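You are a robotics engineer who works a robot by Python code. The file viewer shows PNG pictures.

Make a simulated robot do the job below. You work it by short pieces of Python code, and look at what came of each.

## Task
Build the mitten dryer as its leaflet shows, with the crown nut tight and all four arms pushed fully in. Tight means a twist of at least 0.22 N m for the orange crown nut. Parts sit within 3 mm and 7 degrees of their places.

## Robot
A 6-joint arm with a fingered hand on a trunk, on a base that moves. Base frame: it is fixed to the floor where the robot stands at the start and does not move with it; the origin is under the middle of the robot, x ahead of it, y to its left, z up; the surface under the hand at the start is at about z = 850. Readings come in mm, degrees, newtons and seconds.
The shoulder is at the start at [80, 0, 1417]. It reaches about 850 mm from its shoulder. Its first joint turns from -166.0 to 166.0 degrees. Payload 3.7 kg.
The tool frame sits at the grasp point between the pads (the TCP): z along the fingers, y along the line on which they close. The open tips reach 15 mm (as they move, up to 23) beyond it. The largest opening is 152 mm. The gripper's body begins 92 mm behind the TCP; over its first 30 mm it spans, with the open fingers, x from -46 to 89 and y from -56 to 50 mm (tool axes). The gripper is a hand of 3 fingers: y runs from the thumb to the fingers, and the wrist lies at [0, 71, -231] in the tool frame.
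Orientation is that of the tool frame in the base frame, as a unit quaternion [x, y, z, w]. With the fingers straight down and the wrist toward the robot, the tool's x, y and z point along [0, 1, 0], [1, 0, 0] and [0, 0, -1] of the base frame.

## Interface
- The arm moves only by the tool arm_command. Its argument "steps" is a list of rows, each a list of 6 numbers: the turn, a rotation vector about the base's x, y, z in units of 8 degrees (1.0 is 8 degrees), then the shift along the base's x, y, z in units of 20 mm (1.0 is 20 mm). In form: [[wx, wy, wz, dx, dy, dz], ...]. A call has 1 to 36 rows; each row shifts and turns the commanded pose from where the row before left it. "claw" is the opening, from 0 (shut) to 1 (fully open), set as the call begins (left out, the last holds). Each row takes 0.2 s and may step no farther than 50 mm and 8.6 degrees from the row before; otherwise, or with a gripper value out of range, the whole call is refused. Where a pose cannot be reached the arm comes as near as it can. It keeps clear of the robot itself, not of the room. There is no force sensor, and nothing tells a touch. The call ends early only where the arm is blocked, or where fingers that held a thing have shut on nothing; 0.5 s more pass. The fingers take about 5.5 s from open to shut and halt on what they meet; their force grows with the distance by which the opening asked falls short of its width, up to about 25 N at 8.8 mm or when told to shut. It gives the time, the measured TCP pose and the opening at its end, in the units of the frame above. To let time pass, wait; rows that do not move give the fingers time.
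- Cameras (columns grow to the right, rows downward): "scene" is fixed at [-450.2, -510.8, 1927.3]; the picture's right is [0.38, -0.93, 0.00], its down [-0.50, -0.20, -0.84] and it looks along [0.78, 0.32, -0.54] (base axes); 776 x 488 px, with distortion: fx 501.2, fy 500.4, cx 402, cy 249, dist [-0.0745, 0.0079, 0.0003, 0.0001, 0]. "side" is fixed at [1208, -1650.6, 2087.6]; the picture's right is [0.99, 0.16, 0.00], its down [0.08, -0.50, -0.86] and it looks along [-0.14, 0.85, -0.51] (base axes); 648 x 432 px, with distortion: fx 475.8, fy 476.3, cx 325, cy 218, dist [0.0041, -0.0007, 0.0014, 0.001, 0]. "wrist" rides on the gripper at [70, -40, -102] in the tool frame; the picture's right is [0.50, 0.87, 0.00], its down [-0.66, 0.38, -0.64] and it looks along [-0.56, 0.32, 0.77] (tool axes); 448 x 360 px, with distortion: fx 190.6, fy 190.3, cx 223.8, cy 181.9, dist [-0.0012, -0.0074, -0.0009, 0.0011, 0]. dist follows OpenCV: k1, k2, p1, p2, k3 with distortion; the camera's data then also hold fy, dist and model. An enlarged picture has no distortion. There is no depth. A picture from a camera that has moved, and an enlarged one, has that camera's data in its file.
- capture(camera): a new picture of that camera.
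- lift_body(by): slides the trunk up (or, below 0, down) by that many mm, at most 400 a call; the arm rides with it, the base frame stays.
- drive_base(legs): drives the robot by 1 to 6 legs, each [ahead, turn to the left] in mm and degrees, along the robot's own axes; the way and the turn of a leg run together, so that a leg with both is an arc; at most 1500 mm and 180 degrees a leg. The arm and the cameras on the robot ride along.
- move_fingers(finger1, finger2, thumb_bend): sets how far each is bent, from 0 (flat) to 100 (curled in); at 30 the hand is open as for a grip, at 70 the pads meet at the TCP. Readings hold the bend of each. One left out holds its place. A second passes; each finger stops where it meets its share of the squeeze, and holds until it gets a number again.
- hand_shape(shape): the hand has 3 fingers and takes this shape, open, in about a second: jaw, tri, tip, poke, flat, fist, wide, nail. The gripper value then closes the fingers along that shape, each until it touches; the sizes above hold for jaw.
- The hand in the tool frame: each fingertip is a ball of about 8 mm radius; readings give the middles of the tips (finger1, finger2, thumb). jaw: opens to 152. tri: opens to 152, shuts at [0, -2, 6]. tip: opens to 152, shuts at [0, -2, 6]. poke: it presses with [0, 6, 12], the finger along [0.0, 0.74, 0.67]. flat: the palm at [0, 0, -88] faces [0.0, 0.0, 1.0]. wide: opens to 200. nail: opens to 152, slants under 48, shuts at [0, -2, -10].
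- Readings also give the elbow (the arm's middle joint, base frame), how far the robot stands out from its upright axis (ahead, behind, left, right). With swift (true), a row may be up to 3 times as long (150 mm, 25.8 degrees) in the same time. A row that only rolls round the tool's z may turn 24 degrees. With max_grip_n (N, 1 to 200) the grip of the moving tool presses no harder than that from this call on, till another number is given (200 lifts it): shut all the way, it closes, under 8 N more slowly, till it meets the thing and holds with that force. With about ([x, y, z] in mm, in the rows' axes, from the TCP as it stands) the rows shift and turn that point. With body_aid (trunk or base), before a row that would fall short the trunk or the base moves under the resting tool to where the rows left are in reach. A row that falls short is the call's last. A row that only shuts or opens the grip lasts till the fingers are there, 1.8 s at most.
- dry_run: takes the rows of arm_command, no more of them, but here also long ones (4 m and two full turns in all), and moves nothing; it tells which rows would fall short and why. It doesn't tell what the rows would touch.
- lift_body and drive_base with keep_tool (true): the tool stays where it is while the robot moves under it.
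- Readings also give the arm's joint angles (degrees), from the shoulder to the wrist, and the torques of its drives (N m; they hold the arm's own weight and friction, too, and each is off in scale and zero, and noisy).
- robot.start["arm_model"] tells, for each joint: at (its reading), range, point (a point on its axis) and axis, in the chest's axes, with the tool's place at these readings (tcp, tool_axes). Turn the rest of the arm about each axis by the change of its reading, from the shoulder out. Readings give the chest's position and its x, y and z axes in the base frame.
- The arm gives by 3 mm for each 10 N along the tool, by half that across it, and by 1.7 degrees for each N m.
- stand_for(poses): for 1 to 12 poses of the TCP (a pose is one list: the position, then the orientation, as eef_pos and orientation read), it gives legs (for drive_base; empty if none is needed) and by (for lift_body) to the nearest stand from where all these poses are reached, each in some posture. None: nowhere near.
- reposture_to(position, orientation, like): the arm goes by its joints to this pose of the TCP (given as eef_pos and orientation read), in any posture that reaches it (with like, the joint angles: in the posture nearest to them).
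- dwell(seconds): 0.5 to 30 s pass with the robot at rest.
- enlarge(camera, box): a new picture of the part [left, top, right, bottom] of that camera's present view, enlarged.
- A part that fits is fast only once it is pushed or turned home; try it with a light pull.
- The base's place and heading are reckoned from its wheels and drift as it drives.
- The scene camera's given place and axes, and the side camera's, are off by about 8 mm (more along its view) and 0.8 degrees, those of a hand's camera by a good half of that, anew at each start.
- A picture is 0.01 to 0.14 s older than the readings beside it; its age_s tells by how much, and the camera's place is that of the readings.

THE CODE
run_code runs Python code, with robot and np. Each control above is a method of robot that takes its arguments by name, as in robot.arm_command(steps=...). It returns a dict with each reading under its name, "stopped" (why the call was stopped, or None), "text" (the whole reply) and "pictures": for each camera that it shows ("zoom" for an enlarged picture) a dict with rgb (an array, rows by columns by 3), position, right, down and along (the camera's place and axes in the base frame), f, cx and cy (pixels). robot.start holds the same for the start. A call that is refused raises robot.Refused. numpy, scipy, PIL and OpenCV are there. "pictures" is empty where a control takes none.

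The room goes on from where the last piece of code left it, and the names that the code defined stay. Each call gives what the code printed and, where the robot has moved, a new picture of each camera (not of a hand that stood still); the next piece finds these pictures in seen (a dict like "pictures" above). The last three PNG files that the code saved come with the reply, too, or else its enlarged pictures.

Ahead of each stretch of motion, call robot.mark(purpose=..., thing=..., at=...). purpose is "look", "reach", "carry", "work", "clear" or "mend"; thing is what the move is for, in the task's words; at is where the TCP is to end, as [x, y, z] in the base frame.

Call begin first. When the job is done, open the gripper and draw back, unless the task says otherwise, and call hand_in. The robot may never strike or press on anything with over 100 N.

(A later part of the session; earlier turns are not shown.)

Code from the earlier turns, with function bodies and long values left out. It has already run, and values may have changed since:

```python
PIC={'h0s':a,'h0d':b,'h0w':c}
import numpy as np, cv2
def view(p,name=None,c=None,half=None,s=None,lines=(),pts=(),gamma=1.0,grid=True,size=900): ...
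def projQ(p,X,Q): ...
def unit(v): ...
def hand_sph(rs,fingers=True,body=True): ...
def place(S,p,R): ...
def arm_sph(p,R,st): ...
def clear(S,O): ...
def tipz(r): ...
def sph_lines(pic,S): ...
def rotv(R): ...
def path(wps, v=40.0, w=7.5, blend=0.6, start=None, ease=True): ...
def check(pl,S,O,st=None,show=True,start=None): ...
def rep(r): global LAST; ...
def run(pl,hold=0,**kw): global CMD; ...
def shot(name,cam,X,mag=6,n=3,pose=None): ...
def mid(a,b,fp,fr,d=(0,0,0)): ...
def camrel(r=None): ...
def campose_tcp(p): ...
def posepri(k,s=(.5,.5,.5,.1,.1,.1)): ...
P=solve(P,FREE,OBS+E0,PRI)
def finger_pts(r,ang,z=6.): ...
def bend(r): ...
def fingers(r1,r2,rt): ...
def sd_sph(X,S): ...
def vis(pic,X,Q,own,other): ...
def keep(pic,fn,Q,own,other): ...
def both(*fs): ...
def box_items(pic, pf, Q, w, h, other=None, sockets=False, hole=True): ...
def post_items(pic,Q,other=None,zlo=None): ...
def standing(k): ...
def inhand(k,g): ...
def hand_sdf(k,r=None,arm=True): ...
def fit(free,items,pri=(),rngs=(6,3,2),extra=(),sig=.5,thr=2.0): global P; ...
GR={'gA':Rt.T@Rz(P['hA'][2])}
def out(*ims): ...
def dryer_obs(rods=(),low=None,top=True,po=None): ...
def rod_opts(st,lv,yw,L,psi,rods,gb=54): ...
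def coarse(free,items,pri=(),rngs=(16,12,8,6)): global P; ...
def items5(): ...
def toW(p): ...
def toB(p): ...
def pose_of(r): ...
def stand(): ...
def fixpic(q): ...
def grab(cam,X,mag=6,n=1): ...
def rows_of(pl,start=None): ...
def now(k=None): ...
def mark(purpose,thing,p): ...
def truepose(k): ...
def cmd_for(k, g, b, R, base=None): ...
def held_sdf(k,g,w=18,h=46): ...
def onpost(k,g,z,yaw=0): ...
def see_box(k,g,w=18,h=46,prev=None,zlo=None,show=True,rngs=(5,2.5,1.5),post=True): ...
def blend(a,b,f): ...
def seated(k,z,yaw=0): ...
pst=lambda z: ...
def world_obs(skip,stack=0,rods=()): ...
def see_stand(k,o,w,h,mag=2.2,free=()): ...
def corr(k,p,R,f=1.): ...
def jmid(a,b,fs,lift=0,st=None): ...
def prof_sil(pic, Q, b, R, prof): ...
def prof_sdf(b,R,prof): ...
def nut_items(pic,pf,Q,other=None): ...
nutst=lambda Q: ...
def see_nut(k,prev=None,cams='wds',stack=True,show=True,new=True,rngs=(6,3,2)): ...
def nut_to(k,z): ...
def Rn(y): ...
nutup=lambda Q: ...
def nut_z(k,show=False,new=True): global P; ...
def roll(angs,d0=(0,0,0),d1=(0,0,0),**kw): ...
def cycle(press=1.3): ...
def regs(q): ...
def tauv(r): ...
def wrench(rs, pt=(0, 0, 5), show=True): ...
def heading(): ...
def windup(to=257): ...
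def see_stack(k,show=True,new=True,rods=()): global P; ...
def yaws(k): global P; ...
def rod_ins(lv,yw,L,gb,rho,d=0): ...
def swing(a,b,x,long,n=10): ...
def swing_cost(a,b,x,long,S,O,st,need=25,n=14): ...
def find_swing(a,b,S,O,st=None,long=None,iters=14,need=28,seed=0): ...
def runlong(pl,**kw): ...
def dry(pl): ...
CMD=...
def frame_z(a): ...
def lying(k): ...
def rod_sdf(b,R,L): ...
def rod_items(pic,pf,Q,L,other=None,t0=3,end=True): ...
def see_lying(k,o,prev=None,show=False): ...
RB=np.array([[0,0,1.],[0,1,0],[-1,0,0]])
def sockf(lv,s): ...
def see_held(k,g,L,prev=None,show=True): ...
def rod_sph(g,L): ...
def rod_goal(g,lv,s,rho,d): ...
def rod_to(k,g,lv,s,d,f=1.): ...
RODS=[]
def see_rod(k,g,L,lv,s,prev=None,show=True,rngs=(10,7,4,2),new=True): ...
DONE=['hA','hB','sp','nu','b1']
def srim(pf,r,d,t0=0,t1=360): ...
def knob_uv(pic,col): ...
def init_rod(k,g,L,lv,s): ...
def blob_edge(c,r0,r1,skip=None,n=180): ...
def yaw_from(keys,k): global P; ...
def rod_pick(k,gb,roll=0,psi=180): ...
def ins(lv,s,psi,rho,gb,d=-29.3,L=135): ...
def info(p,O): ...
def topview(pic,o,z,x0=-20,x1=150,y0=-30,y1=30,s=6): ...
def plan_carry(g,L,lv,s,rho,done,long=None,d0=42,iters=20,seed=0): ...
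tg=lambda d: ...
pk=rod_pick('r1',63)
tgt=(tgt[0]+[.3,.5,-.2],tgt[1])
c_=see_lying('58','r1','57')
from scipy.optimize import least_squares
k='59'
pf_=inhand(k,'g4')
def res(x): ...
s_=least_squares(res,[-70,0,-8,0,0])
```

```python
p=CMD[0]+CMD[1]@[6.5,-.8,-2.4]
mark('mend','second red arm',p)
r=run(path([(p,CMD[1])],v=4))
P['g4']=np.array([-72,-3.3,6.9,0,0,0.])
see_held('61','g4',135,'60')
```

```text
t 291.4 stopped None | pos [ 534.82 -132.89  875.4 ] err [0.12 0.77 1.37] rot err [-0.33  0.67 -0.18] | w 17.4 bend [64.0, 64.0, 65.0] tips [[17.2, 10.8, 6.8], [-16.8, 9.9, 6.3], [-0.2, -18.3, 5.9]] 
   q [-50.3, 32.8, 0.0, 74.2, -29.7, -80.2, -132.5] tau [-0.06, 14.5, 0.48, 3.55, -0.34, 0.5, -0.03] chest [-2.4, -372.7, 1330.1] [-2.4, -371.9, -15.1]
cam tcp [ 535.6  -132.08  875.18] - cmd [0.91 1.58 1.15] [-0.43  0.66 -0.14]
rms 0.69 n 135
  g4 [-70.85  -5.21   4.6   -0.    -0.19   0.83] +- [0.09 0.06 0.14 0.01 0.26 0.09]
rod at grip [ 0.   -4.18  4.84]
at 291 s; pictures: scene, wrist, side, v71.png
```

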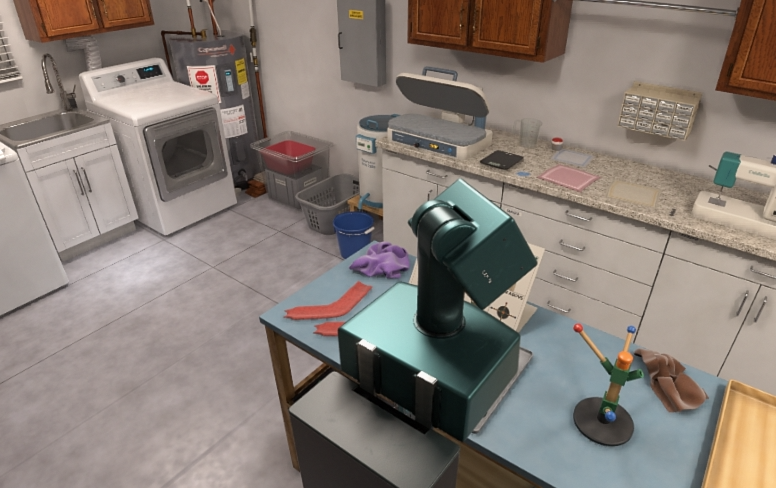

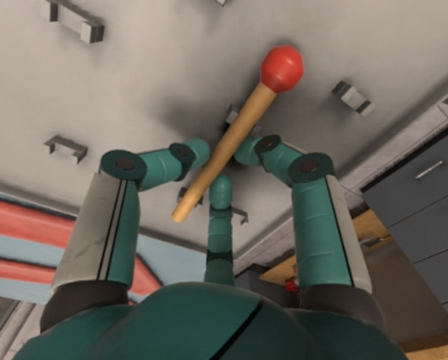

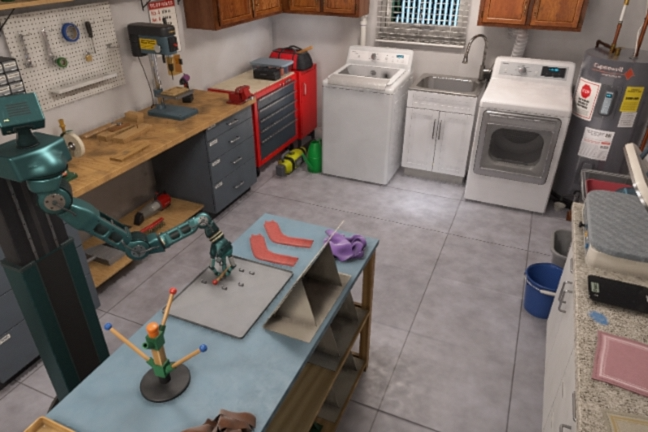

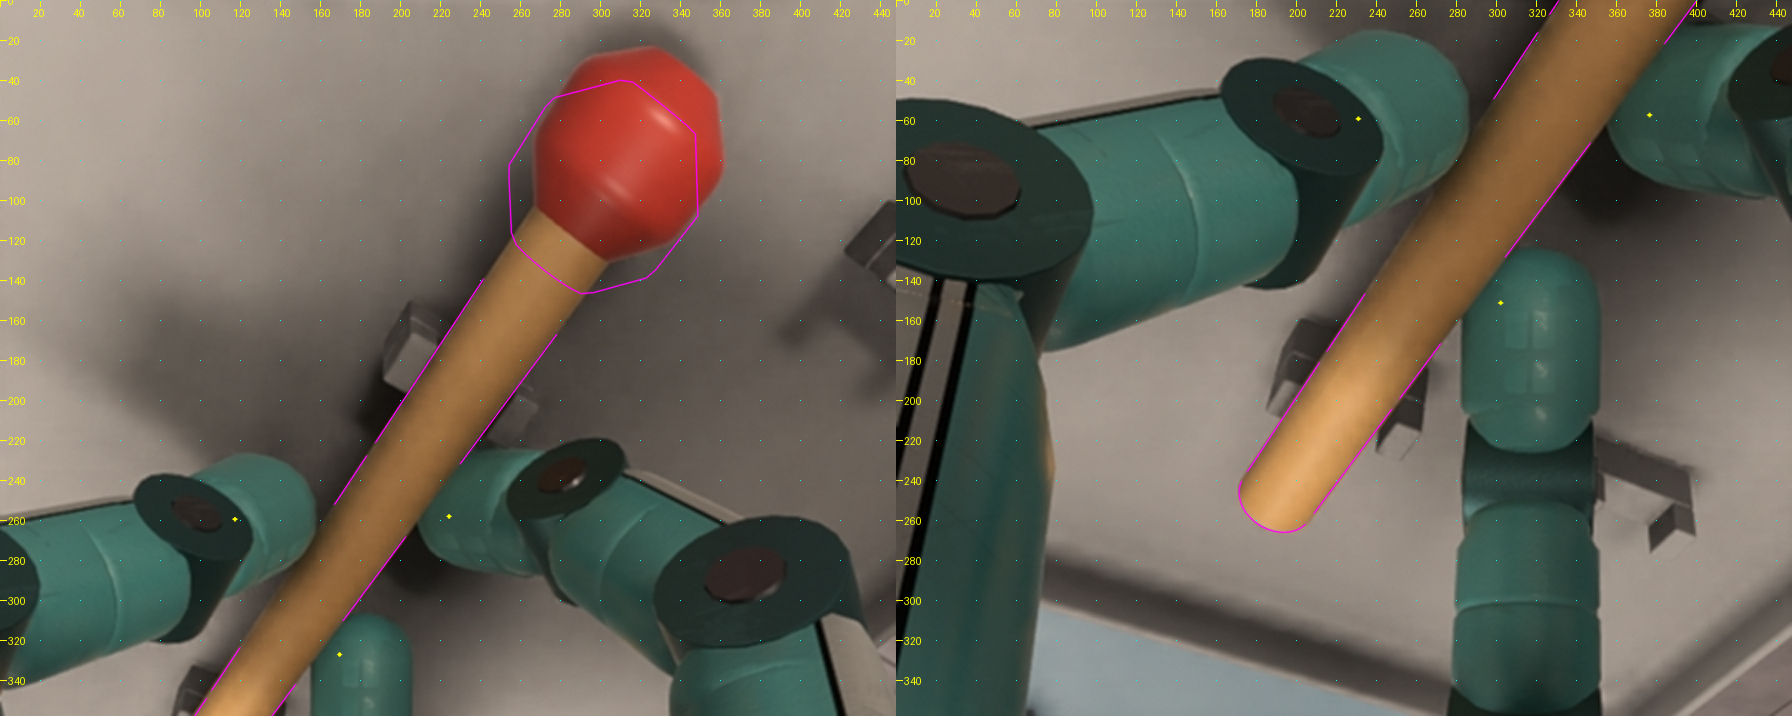

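```python
r=fingers(22,22,22)
P['g4']=np.array([-65.8,-3.8,6.9,0,0,0.])
see_held('62','g4',135,'61')
```

```text
t 292.3 stopped None | pos [ 535.02 -132.79  875.3 ] err [0.32 0.87 1.27] rot err [-0.33  0.67 -0.18] | w 25.5 bend [62.0, 62.0, 62.0] tips [[20.4, 11.8, 6.9], [-20.0, 12.0, 5.5], [0.2, -24.1, 6.4]] 
   q [-50.3, 32.9, 0.0, 74.2, -29.7, -80.2, -132.5] tau [-0.46, 13.74, 1.22, 3.74, -0.16, 0.53, 0.0] chest [-2.2, -372.8, 1330.1] [-2.4, -371.9, -15.1]
cam tcp [ 535.78 -132.    875.07] - cmd [1.08 1.66 1.04] [-0.44  0.66 -0.12]
rms 0.96 n 135
  g4 [-66.32 -10.6   10.06  -0.     0.89   5.03] +- [0.07 0.08 0.14 0.01 0.2  0.08]
rod at grip [ 0.   -4.76  9.03]
at 292 s; pictures: scene, wrist, side, v72.png
```

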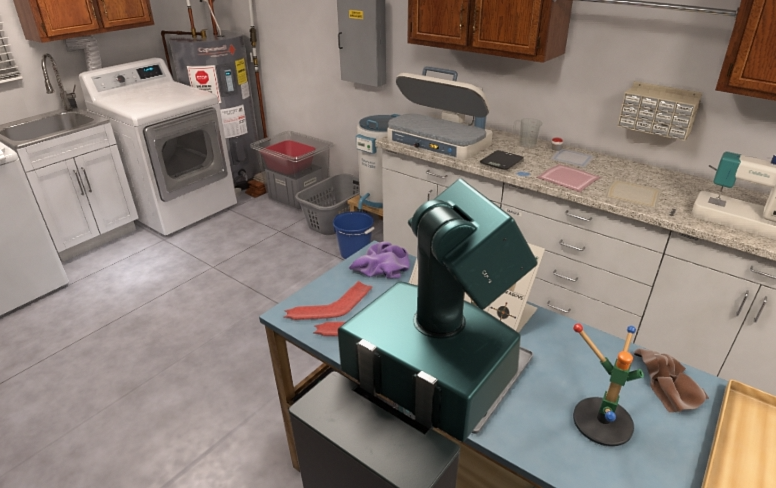

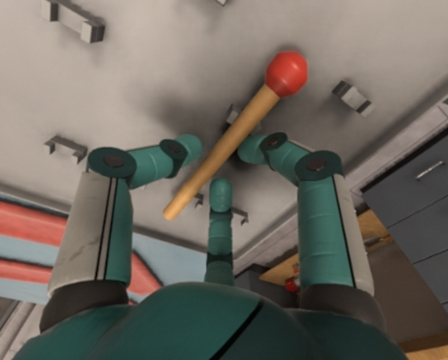

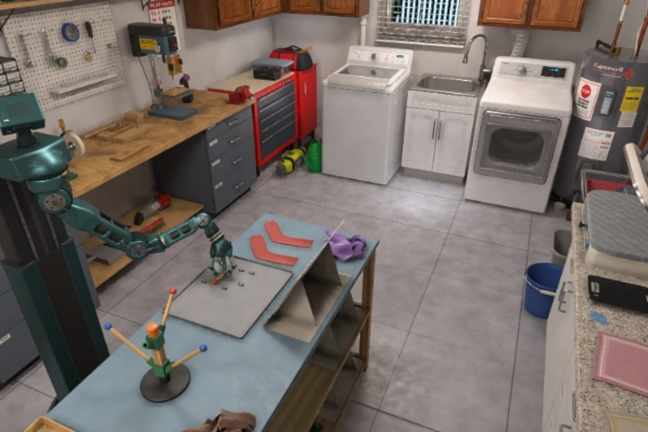

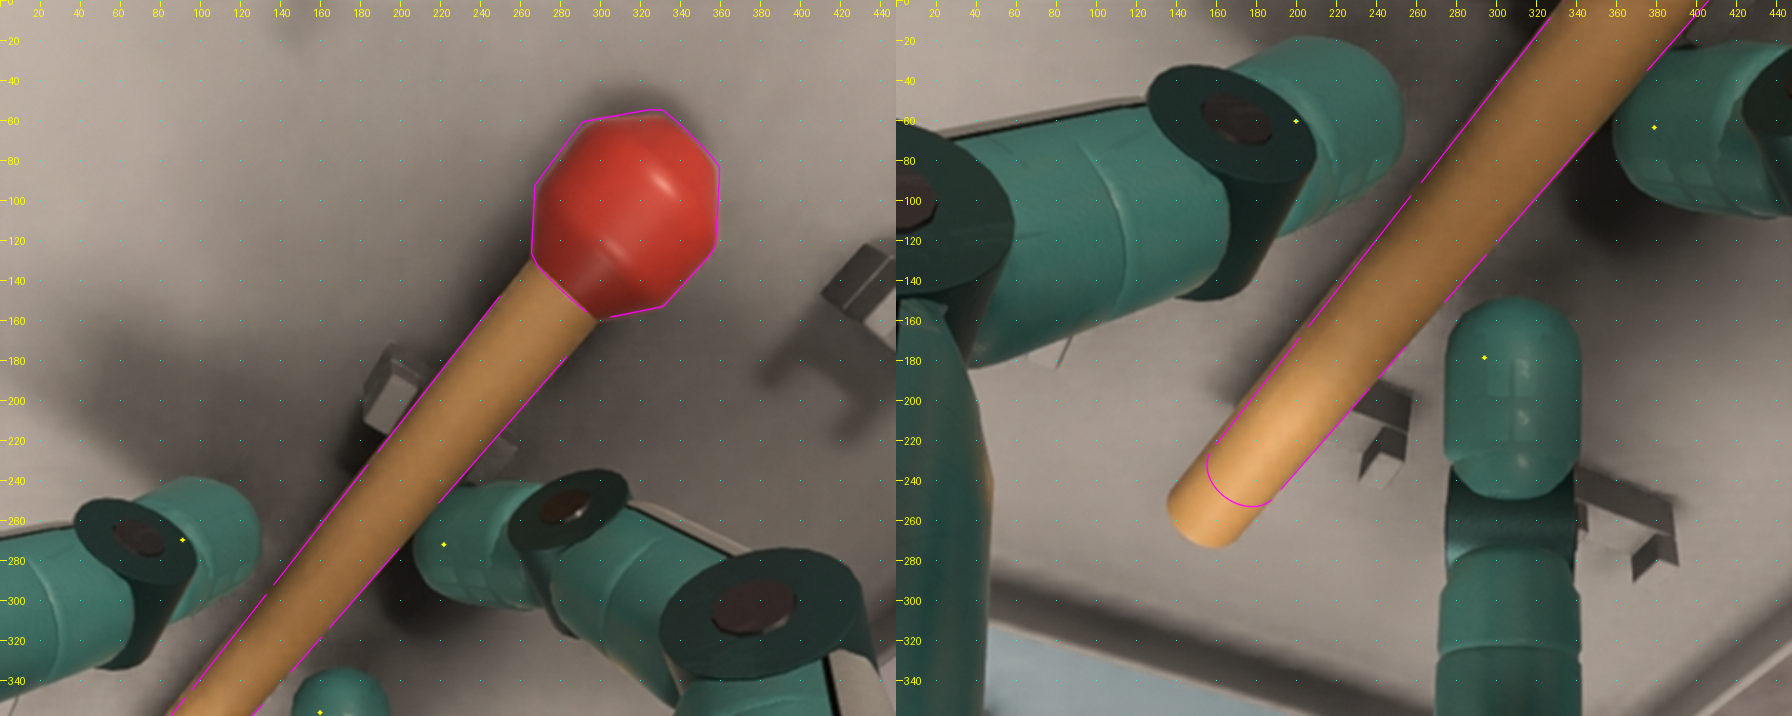

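```python
def init_from(k,g,uvk,uvt,zm,L=135):
    pf_=inhand(k,g)
    def res(x):
        Q=dict(P);Q[g]=np.array([x[0],x[1],x[2],0,x[3],x[4]]);b,R=pf_(Q)
        t,Rt=truepose(k);mt=Rt.T@(b+R[:,2]*100-t)
        return np.r_[projQ(PIC['wa'+k],(b+R[:,2]*L)[None],Q).ravel()-uvk,projQ(PIC['wb'+k],b[None],Q).ravel()-uvt,(mt[2]-zm)/2]
    s_=least_squares(res,[-70,0,0,0,0]);print(s_.x);P[g]=np.array([*s_.x[:3],0,*s_.x[3:]])
init_from('62','g4',[312,107],[158,252],7.)
see_held('62b','g4',135,'62')
shot('x1','side',CMD[0],6,4);out(view(PIC['x1'],c=CMD[0],half=(130,100),s=5,gamma=.8))
```

```text
[-65.67 -13.64   2.53  -2.57   6.38]
cam tcp [ 535.78 -132.    875.07] - cmd [1.08 1.66 1.04] [-0.44  0.66 -0.12]
rms 0.44 n 200
  g4 [-65.97 -14.58   0.12  -0.    -3.81   6.97] +- [0.05 0.06 0.12 0.01 0.18 0.07]
rod at grip [ 0.   -6.5   4.53]
at 292 s; pictures: v73.png, v74.png
```

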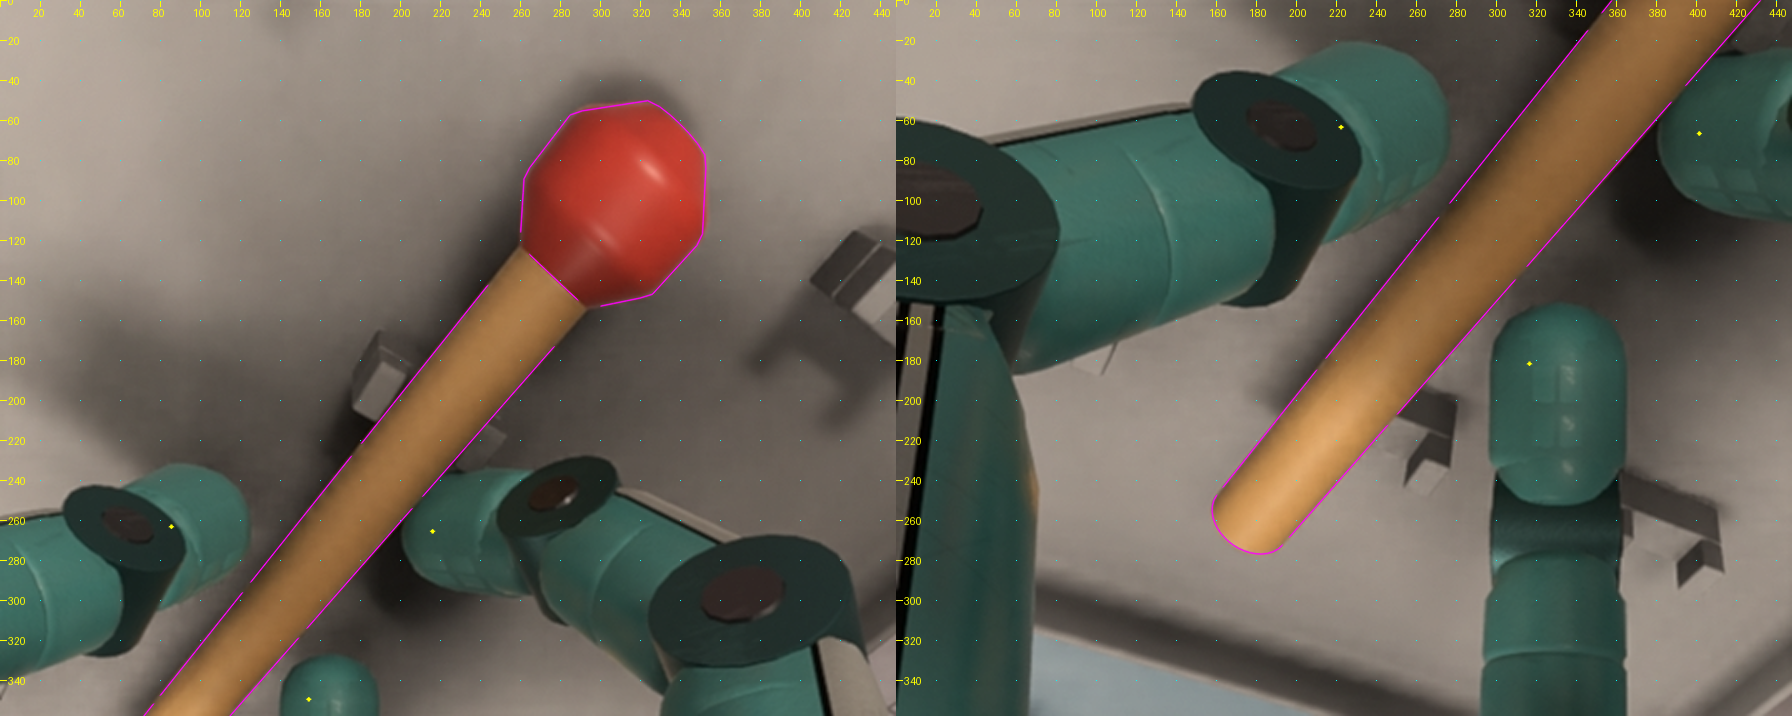

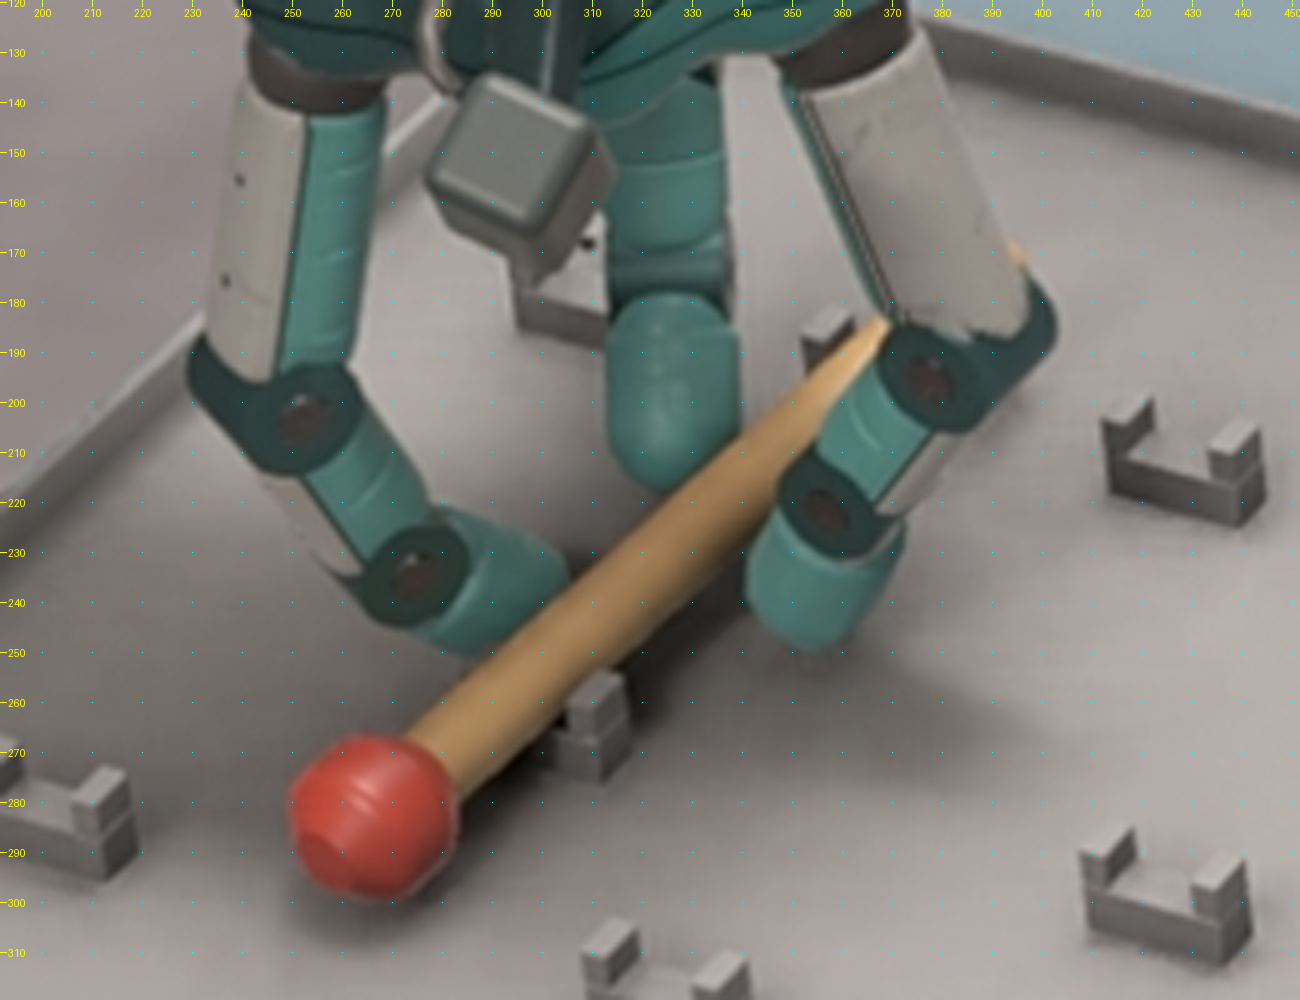

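```python
mark('mend','second red arm',CMD[0])
r=fingers(22,22,18)
P['g4']=np.array([-66.3,-3.3,6.9,0,0,0.])
see_held('63','g4',135,'62')
```

```text
t 293.2 stopped None | pos [ 534.92 -132.79  875.3 ] err [0.22 0.87 1.27] rot err [-0.33  0.67 -0.18] | w 22.2 bend [62.0, 62.0, 64.0] tips [[20.4, 11.8, 6.9], [-20.0, 12.0, 5.5], [0.1, -19.4, 5.4]] 
   q [-50.3, 32.9, 0.0, 74.2, -29.7, -80.2, -132.5] tau [-0.51, 13.65, 0.96, 3.78, -0.26, 0.46, 0.0] chest [-2.2, -372.7, 1330.1] [-2.4, -371.9, -15.1]
cam tcp [ 535.67 -132.01  875.07] - cmd [0.97 1.65 1.04] [-0.44  0.66 -0.12]
rms 0.57 n 181
  g4 [-66.11 -13.33   0.05  -0.    -3.75   6.32] +- [0.06 0.05 0.12 0.01 0.18 0.07]
rod at grip [ 0.   -5.99  4.4 ]
at 293 s; pictures: scene, wrist, side, v75.png
```

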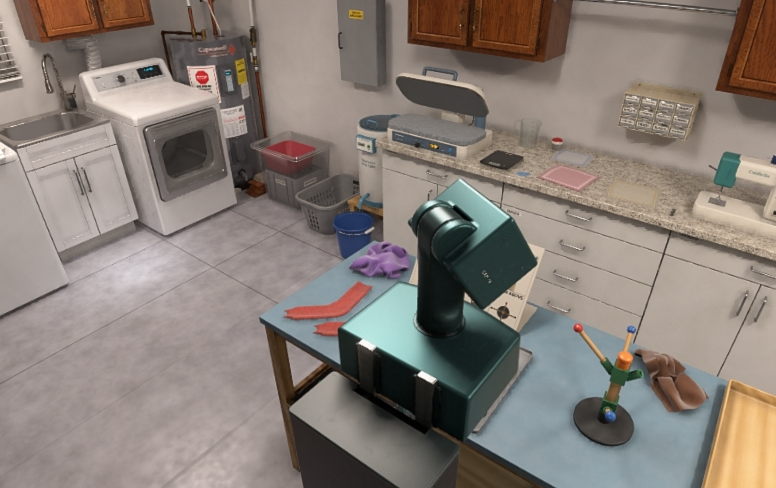

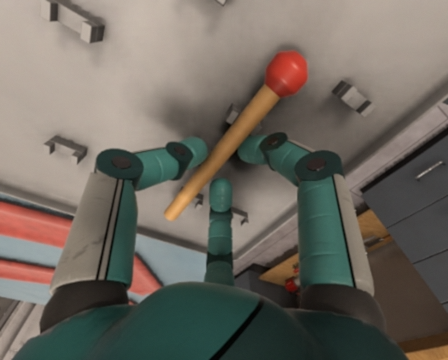

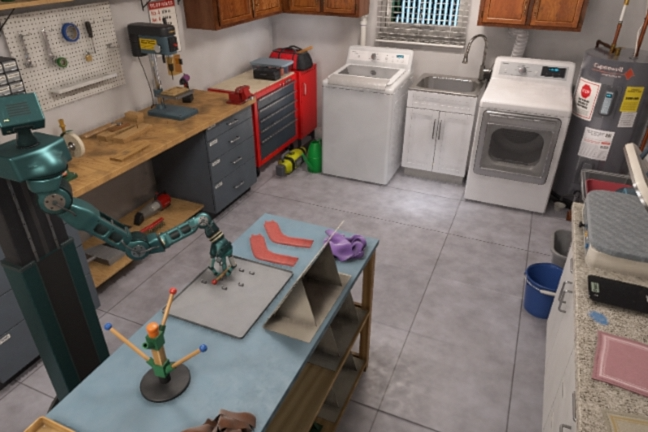

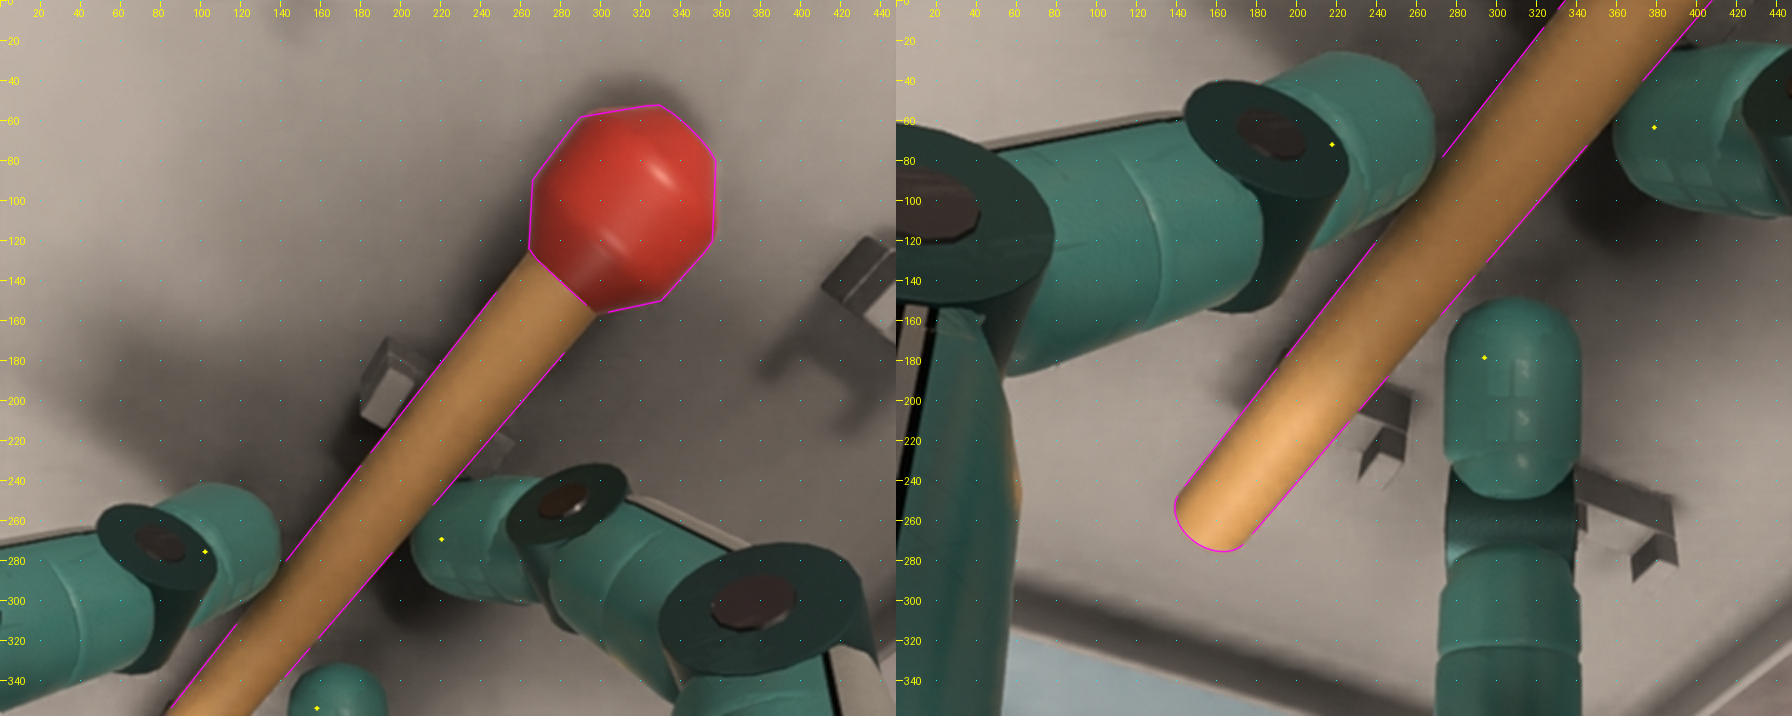

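```python
r=fingers(22,22,15.3)
P['g4']=np.array([-66.3,-3.8,3.5,0,-2,0.5])
see_held('64','g4',135,'63')
```

```text
t 294.1 stopped None | pos [ 535.02 -132.79  875.3 ] err [0.32 0.87 1.27] rot err [-0.33  0.67 -0.18] | w 19.4 bend [62.0, 62.0, 66.0] tips [[20.4, 11.8, 6.9], [-20.0, 12.0, 5.5], [-0.1, -15.8, 5.5]] 
   q [-50.3, 32.9, 0.0, 74.2, -29.7, -80.2, -132.5] tau [-0.19, 13.91, 1.12, 3.33, -0.26, 0.46, -0.06] chest [-2.2, -372.7, 1330.1] [-2.4, -371.9, -15.1]
cam tcp [ 535.68 -132.    875.07] - cmd [0.98 1.66 1.04] [-0.44  0.66 -0.12]
rms 0.53 n 160
  g4 [-67.23  -1.89   7.29  -0.     0.22  -0.49] +- [0.06 0.06 0.12 0.01 0.17 0.06]
rod at grip [ 0.   -2.47  7.03]
at 294 s; pictures: scene, wrist, side, v76.png
```

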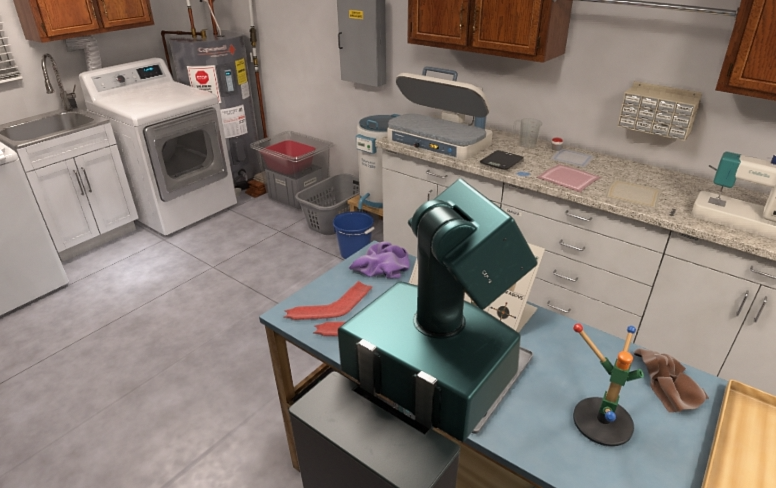

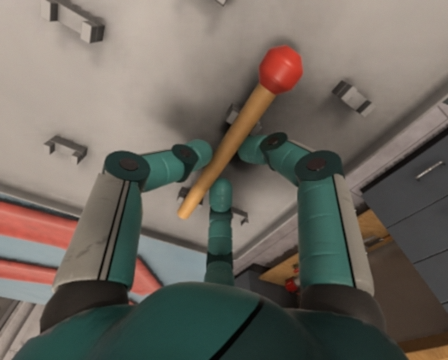

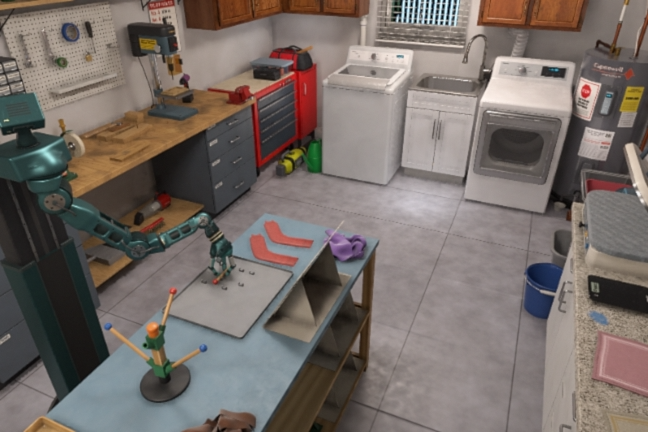

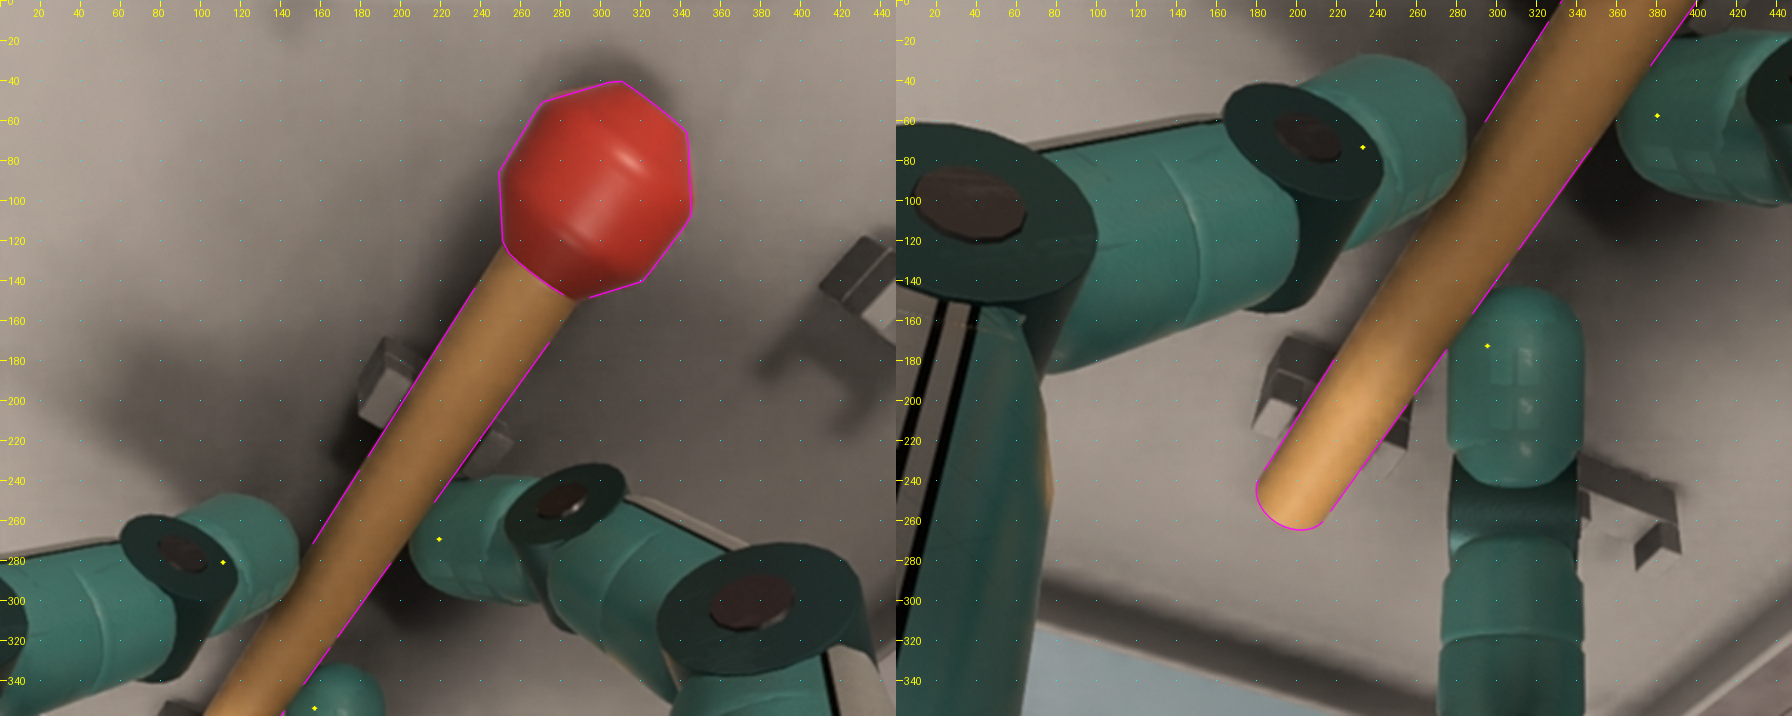

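```python
mark('reach','second red arm',CMD[0])
r=fingers(16.5,16.5,10)
see_held('65','g4',135,'64')
O=world_obs(DONE,4,RODS)
for rho in (30,45,60,75):
    g_=rod_goal('g4',1,-1,rho,-30);print(rho,[{n:clear(place(hand_sph(q),*g_),{n:v})[0] for n,v in O.items() if n.startswith(('rod','h1','nut'))} for q in ([20,20,13],[26,26,26])],arm_sph(*g_,stand())[:2])
pl,fin=plan_carry('g4',135,1,-1,55,DONE,True,34,30);print(len(pl),fin);dry(pl)
```

```text
t 295.4 stopped None | pos [ 534.92 -132.79  875.2 ] err [0.22 0.87 1.17] rot err [-0.33  0.67 -0.18] | w 12.6 bend [65.0, 65.0, 68.0] tips [[15.2, 9.2, 5.6], [-15.5, 9.2, 6.2], [1.0, -13.8, 7.6]] 
   q [-50.3, 32.9, 0.0, 74.2, -29.7, -80.2, -132.5] tau [0.05, 13.86, 0.99, 3.36, -0.27, 0.52, -0.03] chest [-2.2, -372.7, 1330.1] [-2.4, -371.9, -15.1]
cam tcp [ 535.61 -132.03  874.86] - cmd [0.91 1.63 0.83] [-0.45  0.69 -0.1 ]
rms 0.5 n 142
  g4 [-67.28  -2.95   6.61  -0.     0.03  -0.16] +- [0.06 0.06 0.12 0.01 0.17 0.06]
rod at grip [ 0.   -3.15  6.57]
30 [{'h1': 6.0, 'nut': 19.3, 'rod172': 75.0, 'rod352': 126.8, 'rod81': 62.1}, {'h1': 5.0, 'nut': 21.3, 'rod172': 70.9, 'rod352': 124.6, 'rod81': 62.1}] (np.float64(32.384142920408294), array([ 24.55,  23.72,   0.  , 114.62,  18.19, -64.04, 121.02]))
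45 [{'h1': 6.0, 'nut': 18.5, 'rod172': 50.5, 'rod352': 125.2, 'rod81': 75.5}, {'h1': 4.9, 'nut': 18.8, 'rod172': 50.5, 'rod352': 122.6, 'rod81': 75.0}] (np.float64(33.80901493249954), array([ 32.75,  18.66,   0.  , 113.19,  45.03, -55.82, 103.18]))
60 [{'h1': 5.9, 'nut': 20.5, 'rod172': 28.4, 'rod352': 122.7, 'rod81': 84.4}, {'h1': 4.8, 'nut': 19.0, 'rod172': 28.4, 'rod352': 119.6, 'rod81': 83.6}] (np.float64(41.93897666082135), array([ 40.05,  17.04,   0.  , 105.06,  75.57, -55.82,  78.96]))
75 [{'h1': 5.7, 'nut': 25.6, 'rod172': 19.0, 'rod352': 119.6, 'rod81': 88.7}, {'h1': 4.6, 'nut': 21.8, 'rod172': 19.0, 'rod352': 116.0, 'rod81': 87.1}] (np.float64(49.18082157480126), array([ 45.09,  19.5 ,   0.  ,  90.74, 100.66, -65.82,  57.22]))
long True cost 55.5 [-35.  17.  53. -21.   6. -41.  22.  19. -27.  -1. -25.   1.]
[ 535. -144.  916.] margin 27 [ -48.   33.   84.  -28.  -88. -133.] (34.8, 'top') (142.5, 'top')
[ 535. -159.  923.] margin 24 [ -45.   31.   89.  -26.  -91. -129.] (40.2, 'top') (136.9, 'top')
[ 535. -176.  930.] margin 21 [ -42.   29.   94.  -23.  -94. -125.] (42.1, 'top') (130.5, 'top')
[ 534. -192.  938.] margin 19 [ -38.   27.   99.  -19.  -96. -121.] (44.0, 'top') (123.3, 'top')
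[ 533. -210.  945.] margin 17 [ -34.   25.  103.  -15.  -98. -117.] (46.3, 'top') (116.6, 'top')
[ 532. -227.  954.] margin 16 [ -29.   23.  107.   -9.  -99. -113.] (49.6, 'top') (110.3, 'top')
[ 530. -245.  963.] margin 15 [ -23.   21.  111.   -3. -100. -109.] (54.0, 'top') (104.9, 'top')
[ 528. -263.  972.] margin 14 [ -18.   19.  113.    4. -101. -105.] (59.8, 'top') (100.5, 'top')
[ 525. -281.  981.] margin 14 [ -12.   18.  114.   12. -101. -101.] (67.4, 'top') (96.9, 'top')
[ 522. -299.  991.] margin 14 [  -6.   17.  115.   19. -101.  -98.] (76.5, 'top') (94.0, 'top')
[ 518. -317. 1001.] margin 13 [  -1.   16.  114.   26. -102.  -94.] (87.1, 'top') (91.9, 'top')
[ 515. -335. 1011.] margin 13 [   5.   15.  113.   33. -102.  -91.] (99.1, 'top') (90.1, 'top')
[ 511. -353. 1020.] margin 12 [   9.   14.  112.   39. -103.  -87.] (97.5, 'rod81') (88.4, 'top')
[ 507. -371. 1030.] margin 12 [  14.   13.  111.   45. -103.  -83.] (80.0, 'rod172') (83.0, 'rod172')
[ 503. -389. 1040.] margin 11 [  18.   12.  110.   51. -104.  -78.] (57.7, 'rod172') (60.7, 'rod172')
[ 500. -407. 1049.] margin 11 [  21.   11.  109.   56. -104.  -73.] (41.0, 'rod172') (44.0, 'rod172')
[ 496. -425. 1058.] margin 11 [  25.   10.  109.   60. -104.  -68.] (31.0, 'rod172') (34.0, 'rod172')
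[ 492. -443. 1068.] margin 11 [  28.    9.  109.   65. -104.  -62.] (27.8, 'rod172') (31.1, 'rod172')
[ 488. -461. 1077.] margin 12 [  31.    8.  109.   69. -103.  -55.] (28.0, 'rod172') (35.2, 'rod172')
[ 485. -480. 1085.] margin 13 [  33.    7.  110.   72. -102.  -48.] (31.7, 'rod172') (44.4, 'rod172')
[ 482. -498. 1093.] margin 14 [  35.    5.  112.   75. -101.  -41.] (38.0, 'rod172') (55.8, 'rod172')
[ 479. -517. 1101.] margin 16 [ 37.   4. 114.  77. -99. -33.] (45.3, 'rod172') (68.2, 'rod172')
[ 477. -536. 1109.] margin 18 [ 39.   3. 116.  79. -97. -25.] (51.1, 'rod81') (72.1, 'top')
[ 474. -556. 1116.] margin 21 [ 40.   2. 118.  80. -94. -17.] (47.4, 'rod81') (71.2, 'top')
[ 473. -575. 1123.] margin 24 [ 41.   1. 120.  80. -91.  -9.] (46.6, 'rod81') (70.7, 'top')
[ 472. -596. 1128.] margin 25 [ 42.   1. 122.  80. -87.   0.] (40.9, 'rod172') (70.4, 'top')
[ 472. -616. 1134.] margin 23 [ 42.   1. 124.  79. -83.   9.] (35.4, 'rod172') (70.5, 'top')
[ 473. -638. 1138.] margin 22 [ 41.   2. 125.  77. -79.  18.] (30.6, 'rod172') (70.9, 'top')
[ 474. -659. 1141.] margin 21 [ 41.   3. 126.  74. -75.  28.] (27.9, 'rod172') (71.9, 'top')
[ 477. -680. 1143.] margin 21 [ 40.   4. 126.  71. -71.  37.] (27.4, 'rod172') (73.5, 'top')
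[ 481. -701. 1143.] margin 22 [ 39.   7. 125.  69. -67.  47.] (27.1, 'nut') (76.1, 'top')
[ 486. -723. 1143.] margin 24 [ 39.   9. 123.  66. -64.  56.] (23.9, 'h1') (79.8, 'top')
[ 491. -743. 1141.] margin 26 [ 39.  12. 121.  65. -62.  65.] (21.0, 'h1') (85.1, 'top')
[ 498. -764. 1139.] margin 29 [ 40.  16. 118.  64. -61.  74.] (17.5, 'h1') (92.0, 'top')
[ 504. -783. 1135.] margin 34 [ 41.  19. 113.  64. -60.  82.] (16.3, 'h1') (90.0, 'rod172')
[ 511. -801. 1132.] margin 38 [ 42.  23. 109.  66. -60.  88.] (18.7, 'h1') (87.8, 'rod172')
[ 515. -804. 1125.] margin 41 [ 42.  24. 106.  66. -60.  91.] (20.5, 'h1') (84.1, 'rod172')
[ 516. -796. 1116.] margin 40 [ 41.  23. 107.  66. -59.  90.] (8.5, 'h1') (78.9, 'rod172')
[ 517. -793. 1112.] margin 40 [ 41.  22. 107.  66. -58.  90.] (3.3, 'h1') (76.5, 'rod172')
rows 39 min margin 11 hand (3.3, 'h1') arm (31.1, 'rod172') max dq 10
42 [ 520.71 -766.86 1085.86]
every row is in reach
at 295 s; pictures: scene, wrist, side, v77.png
```

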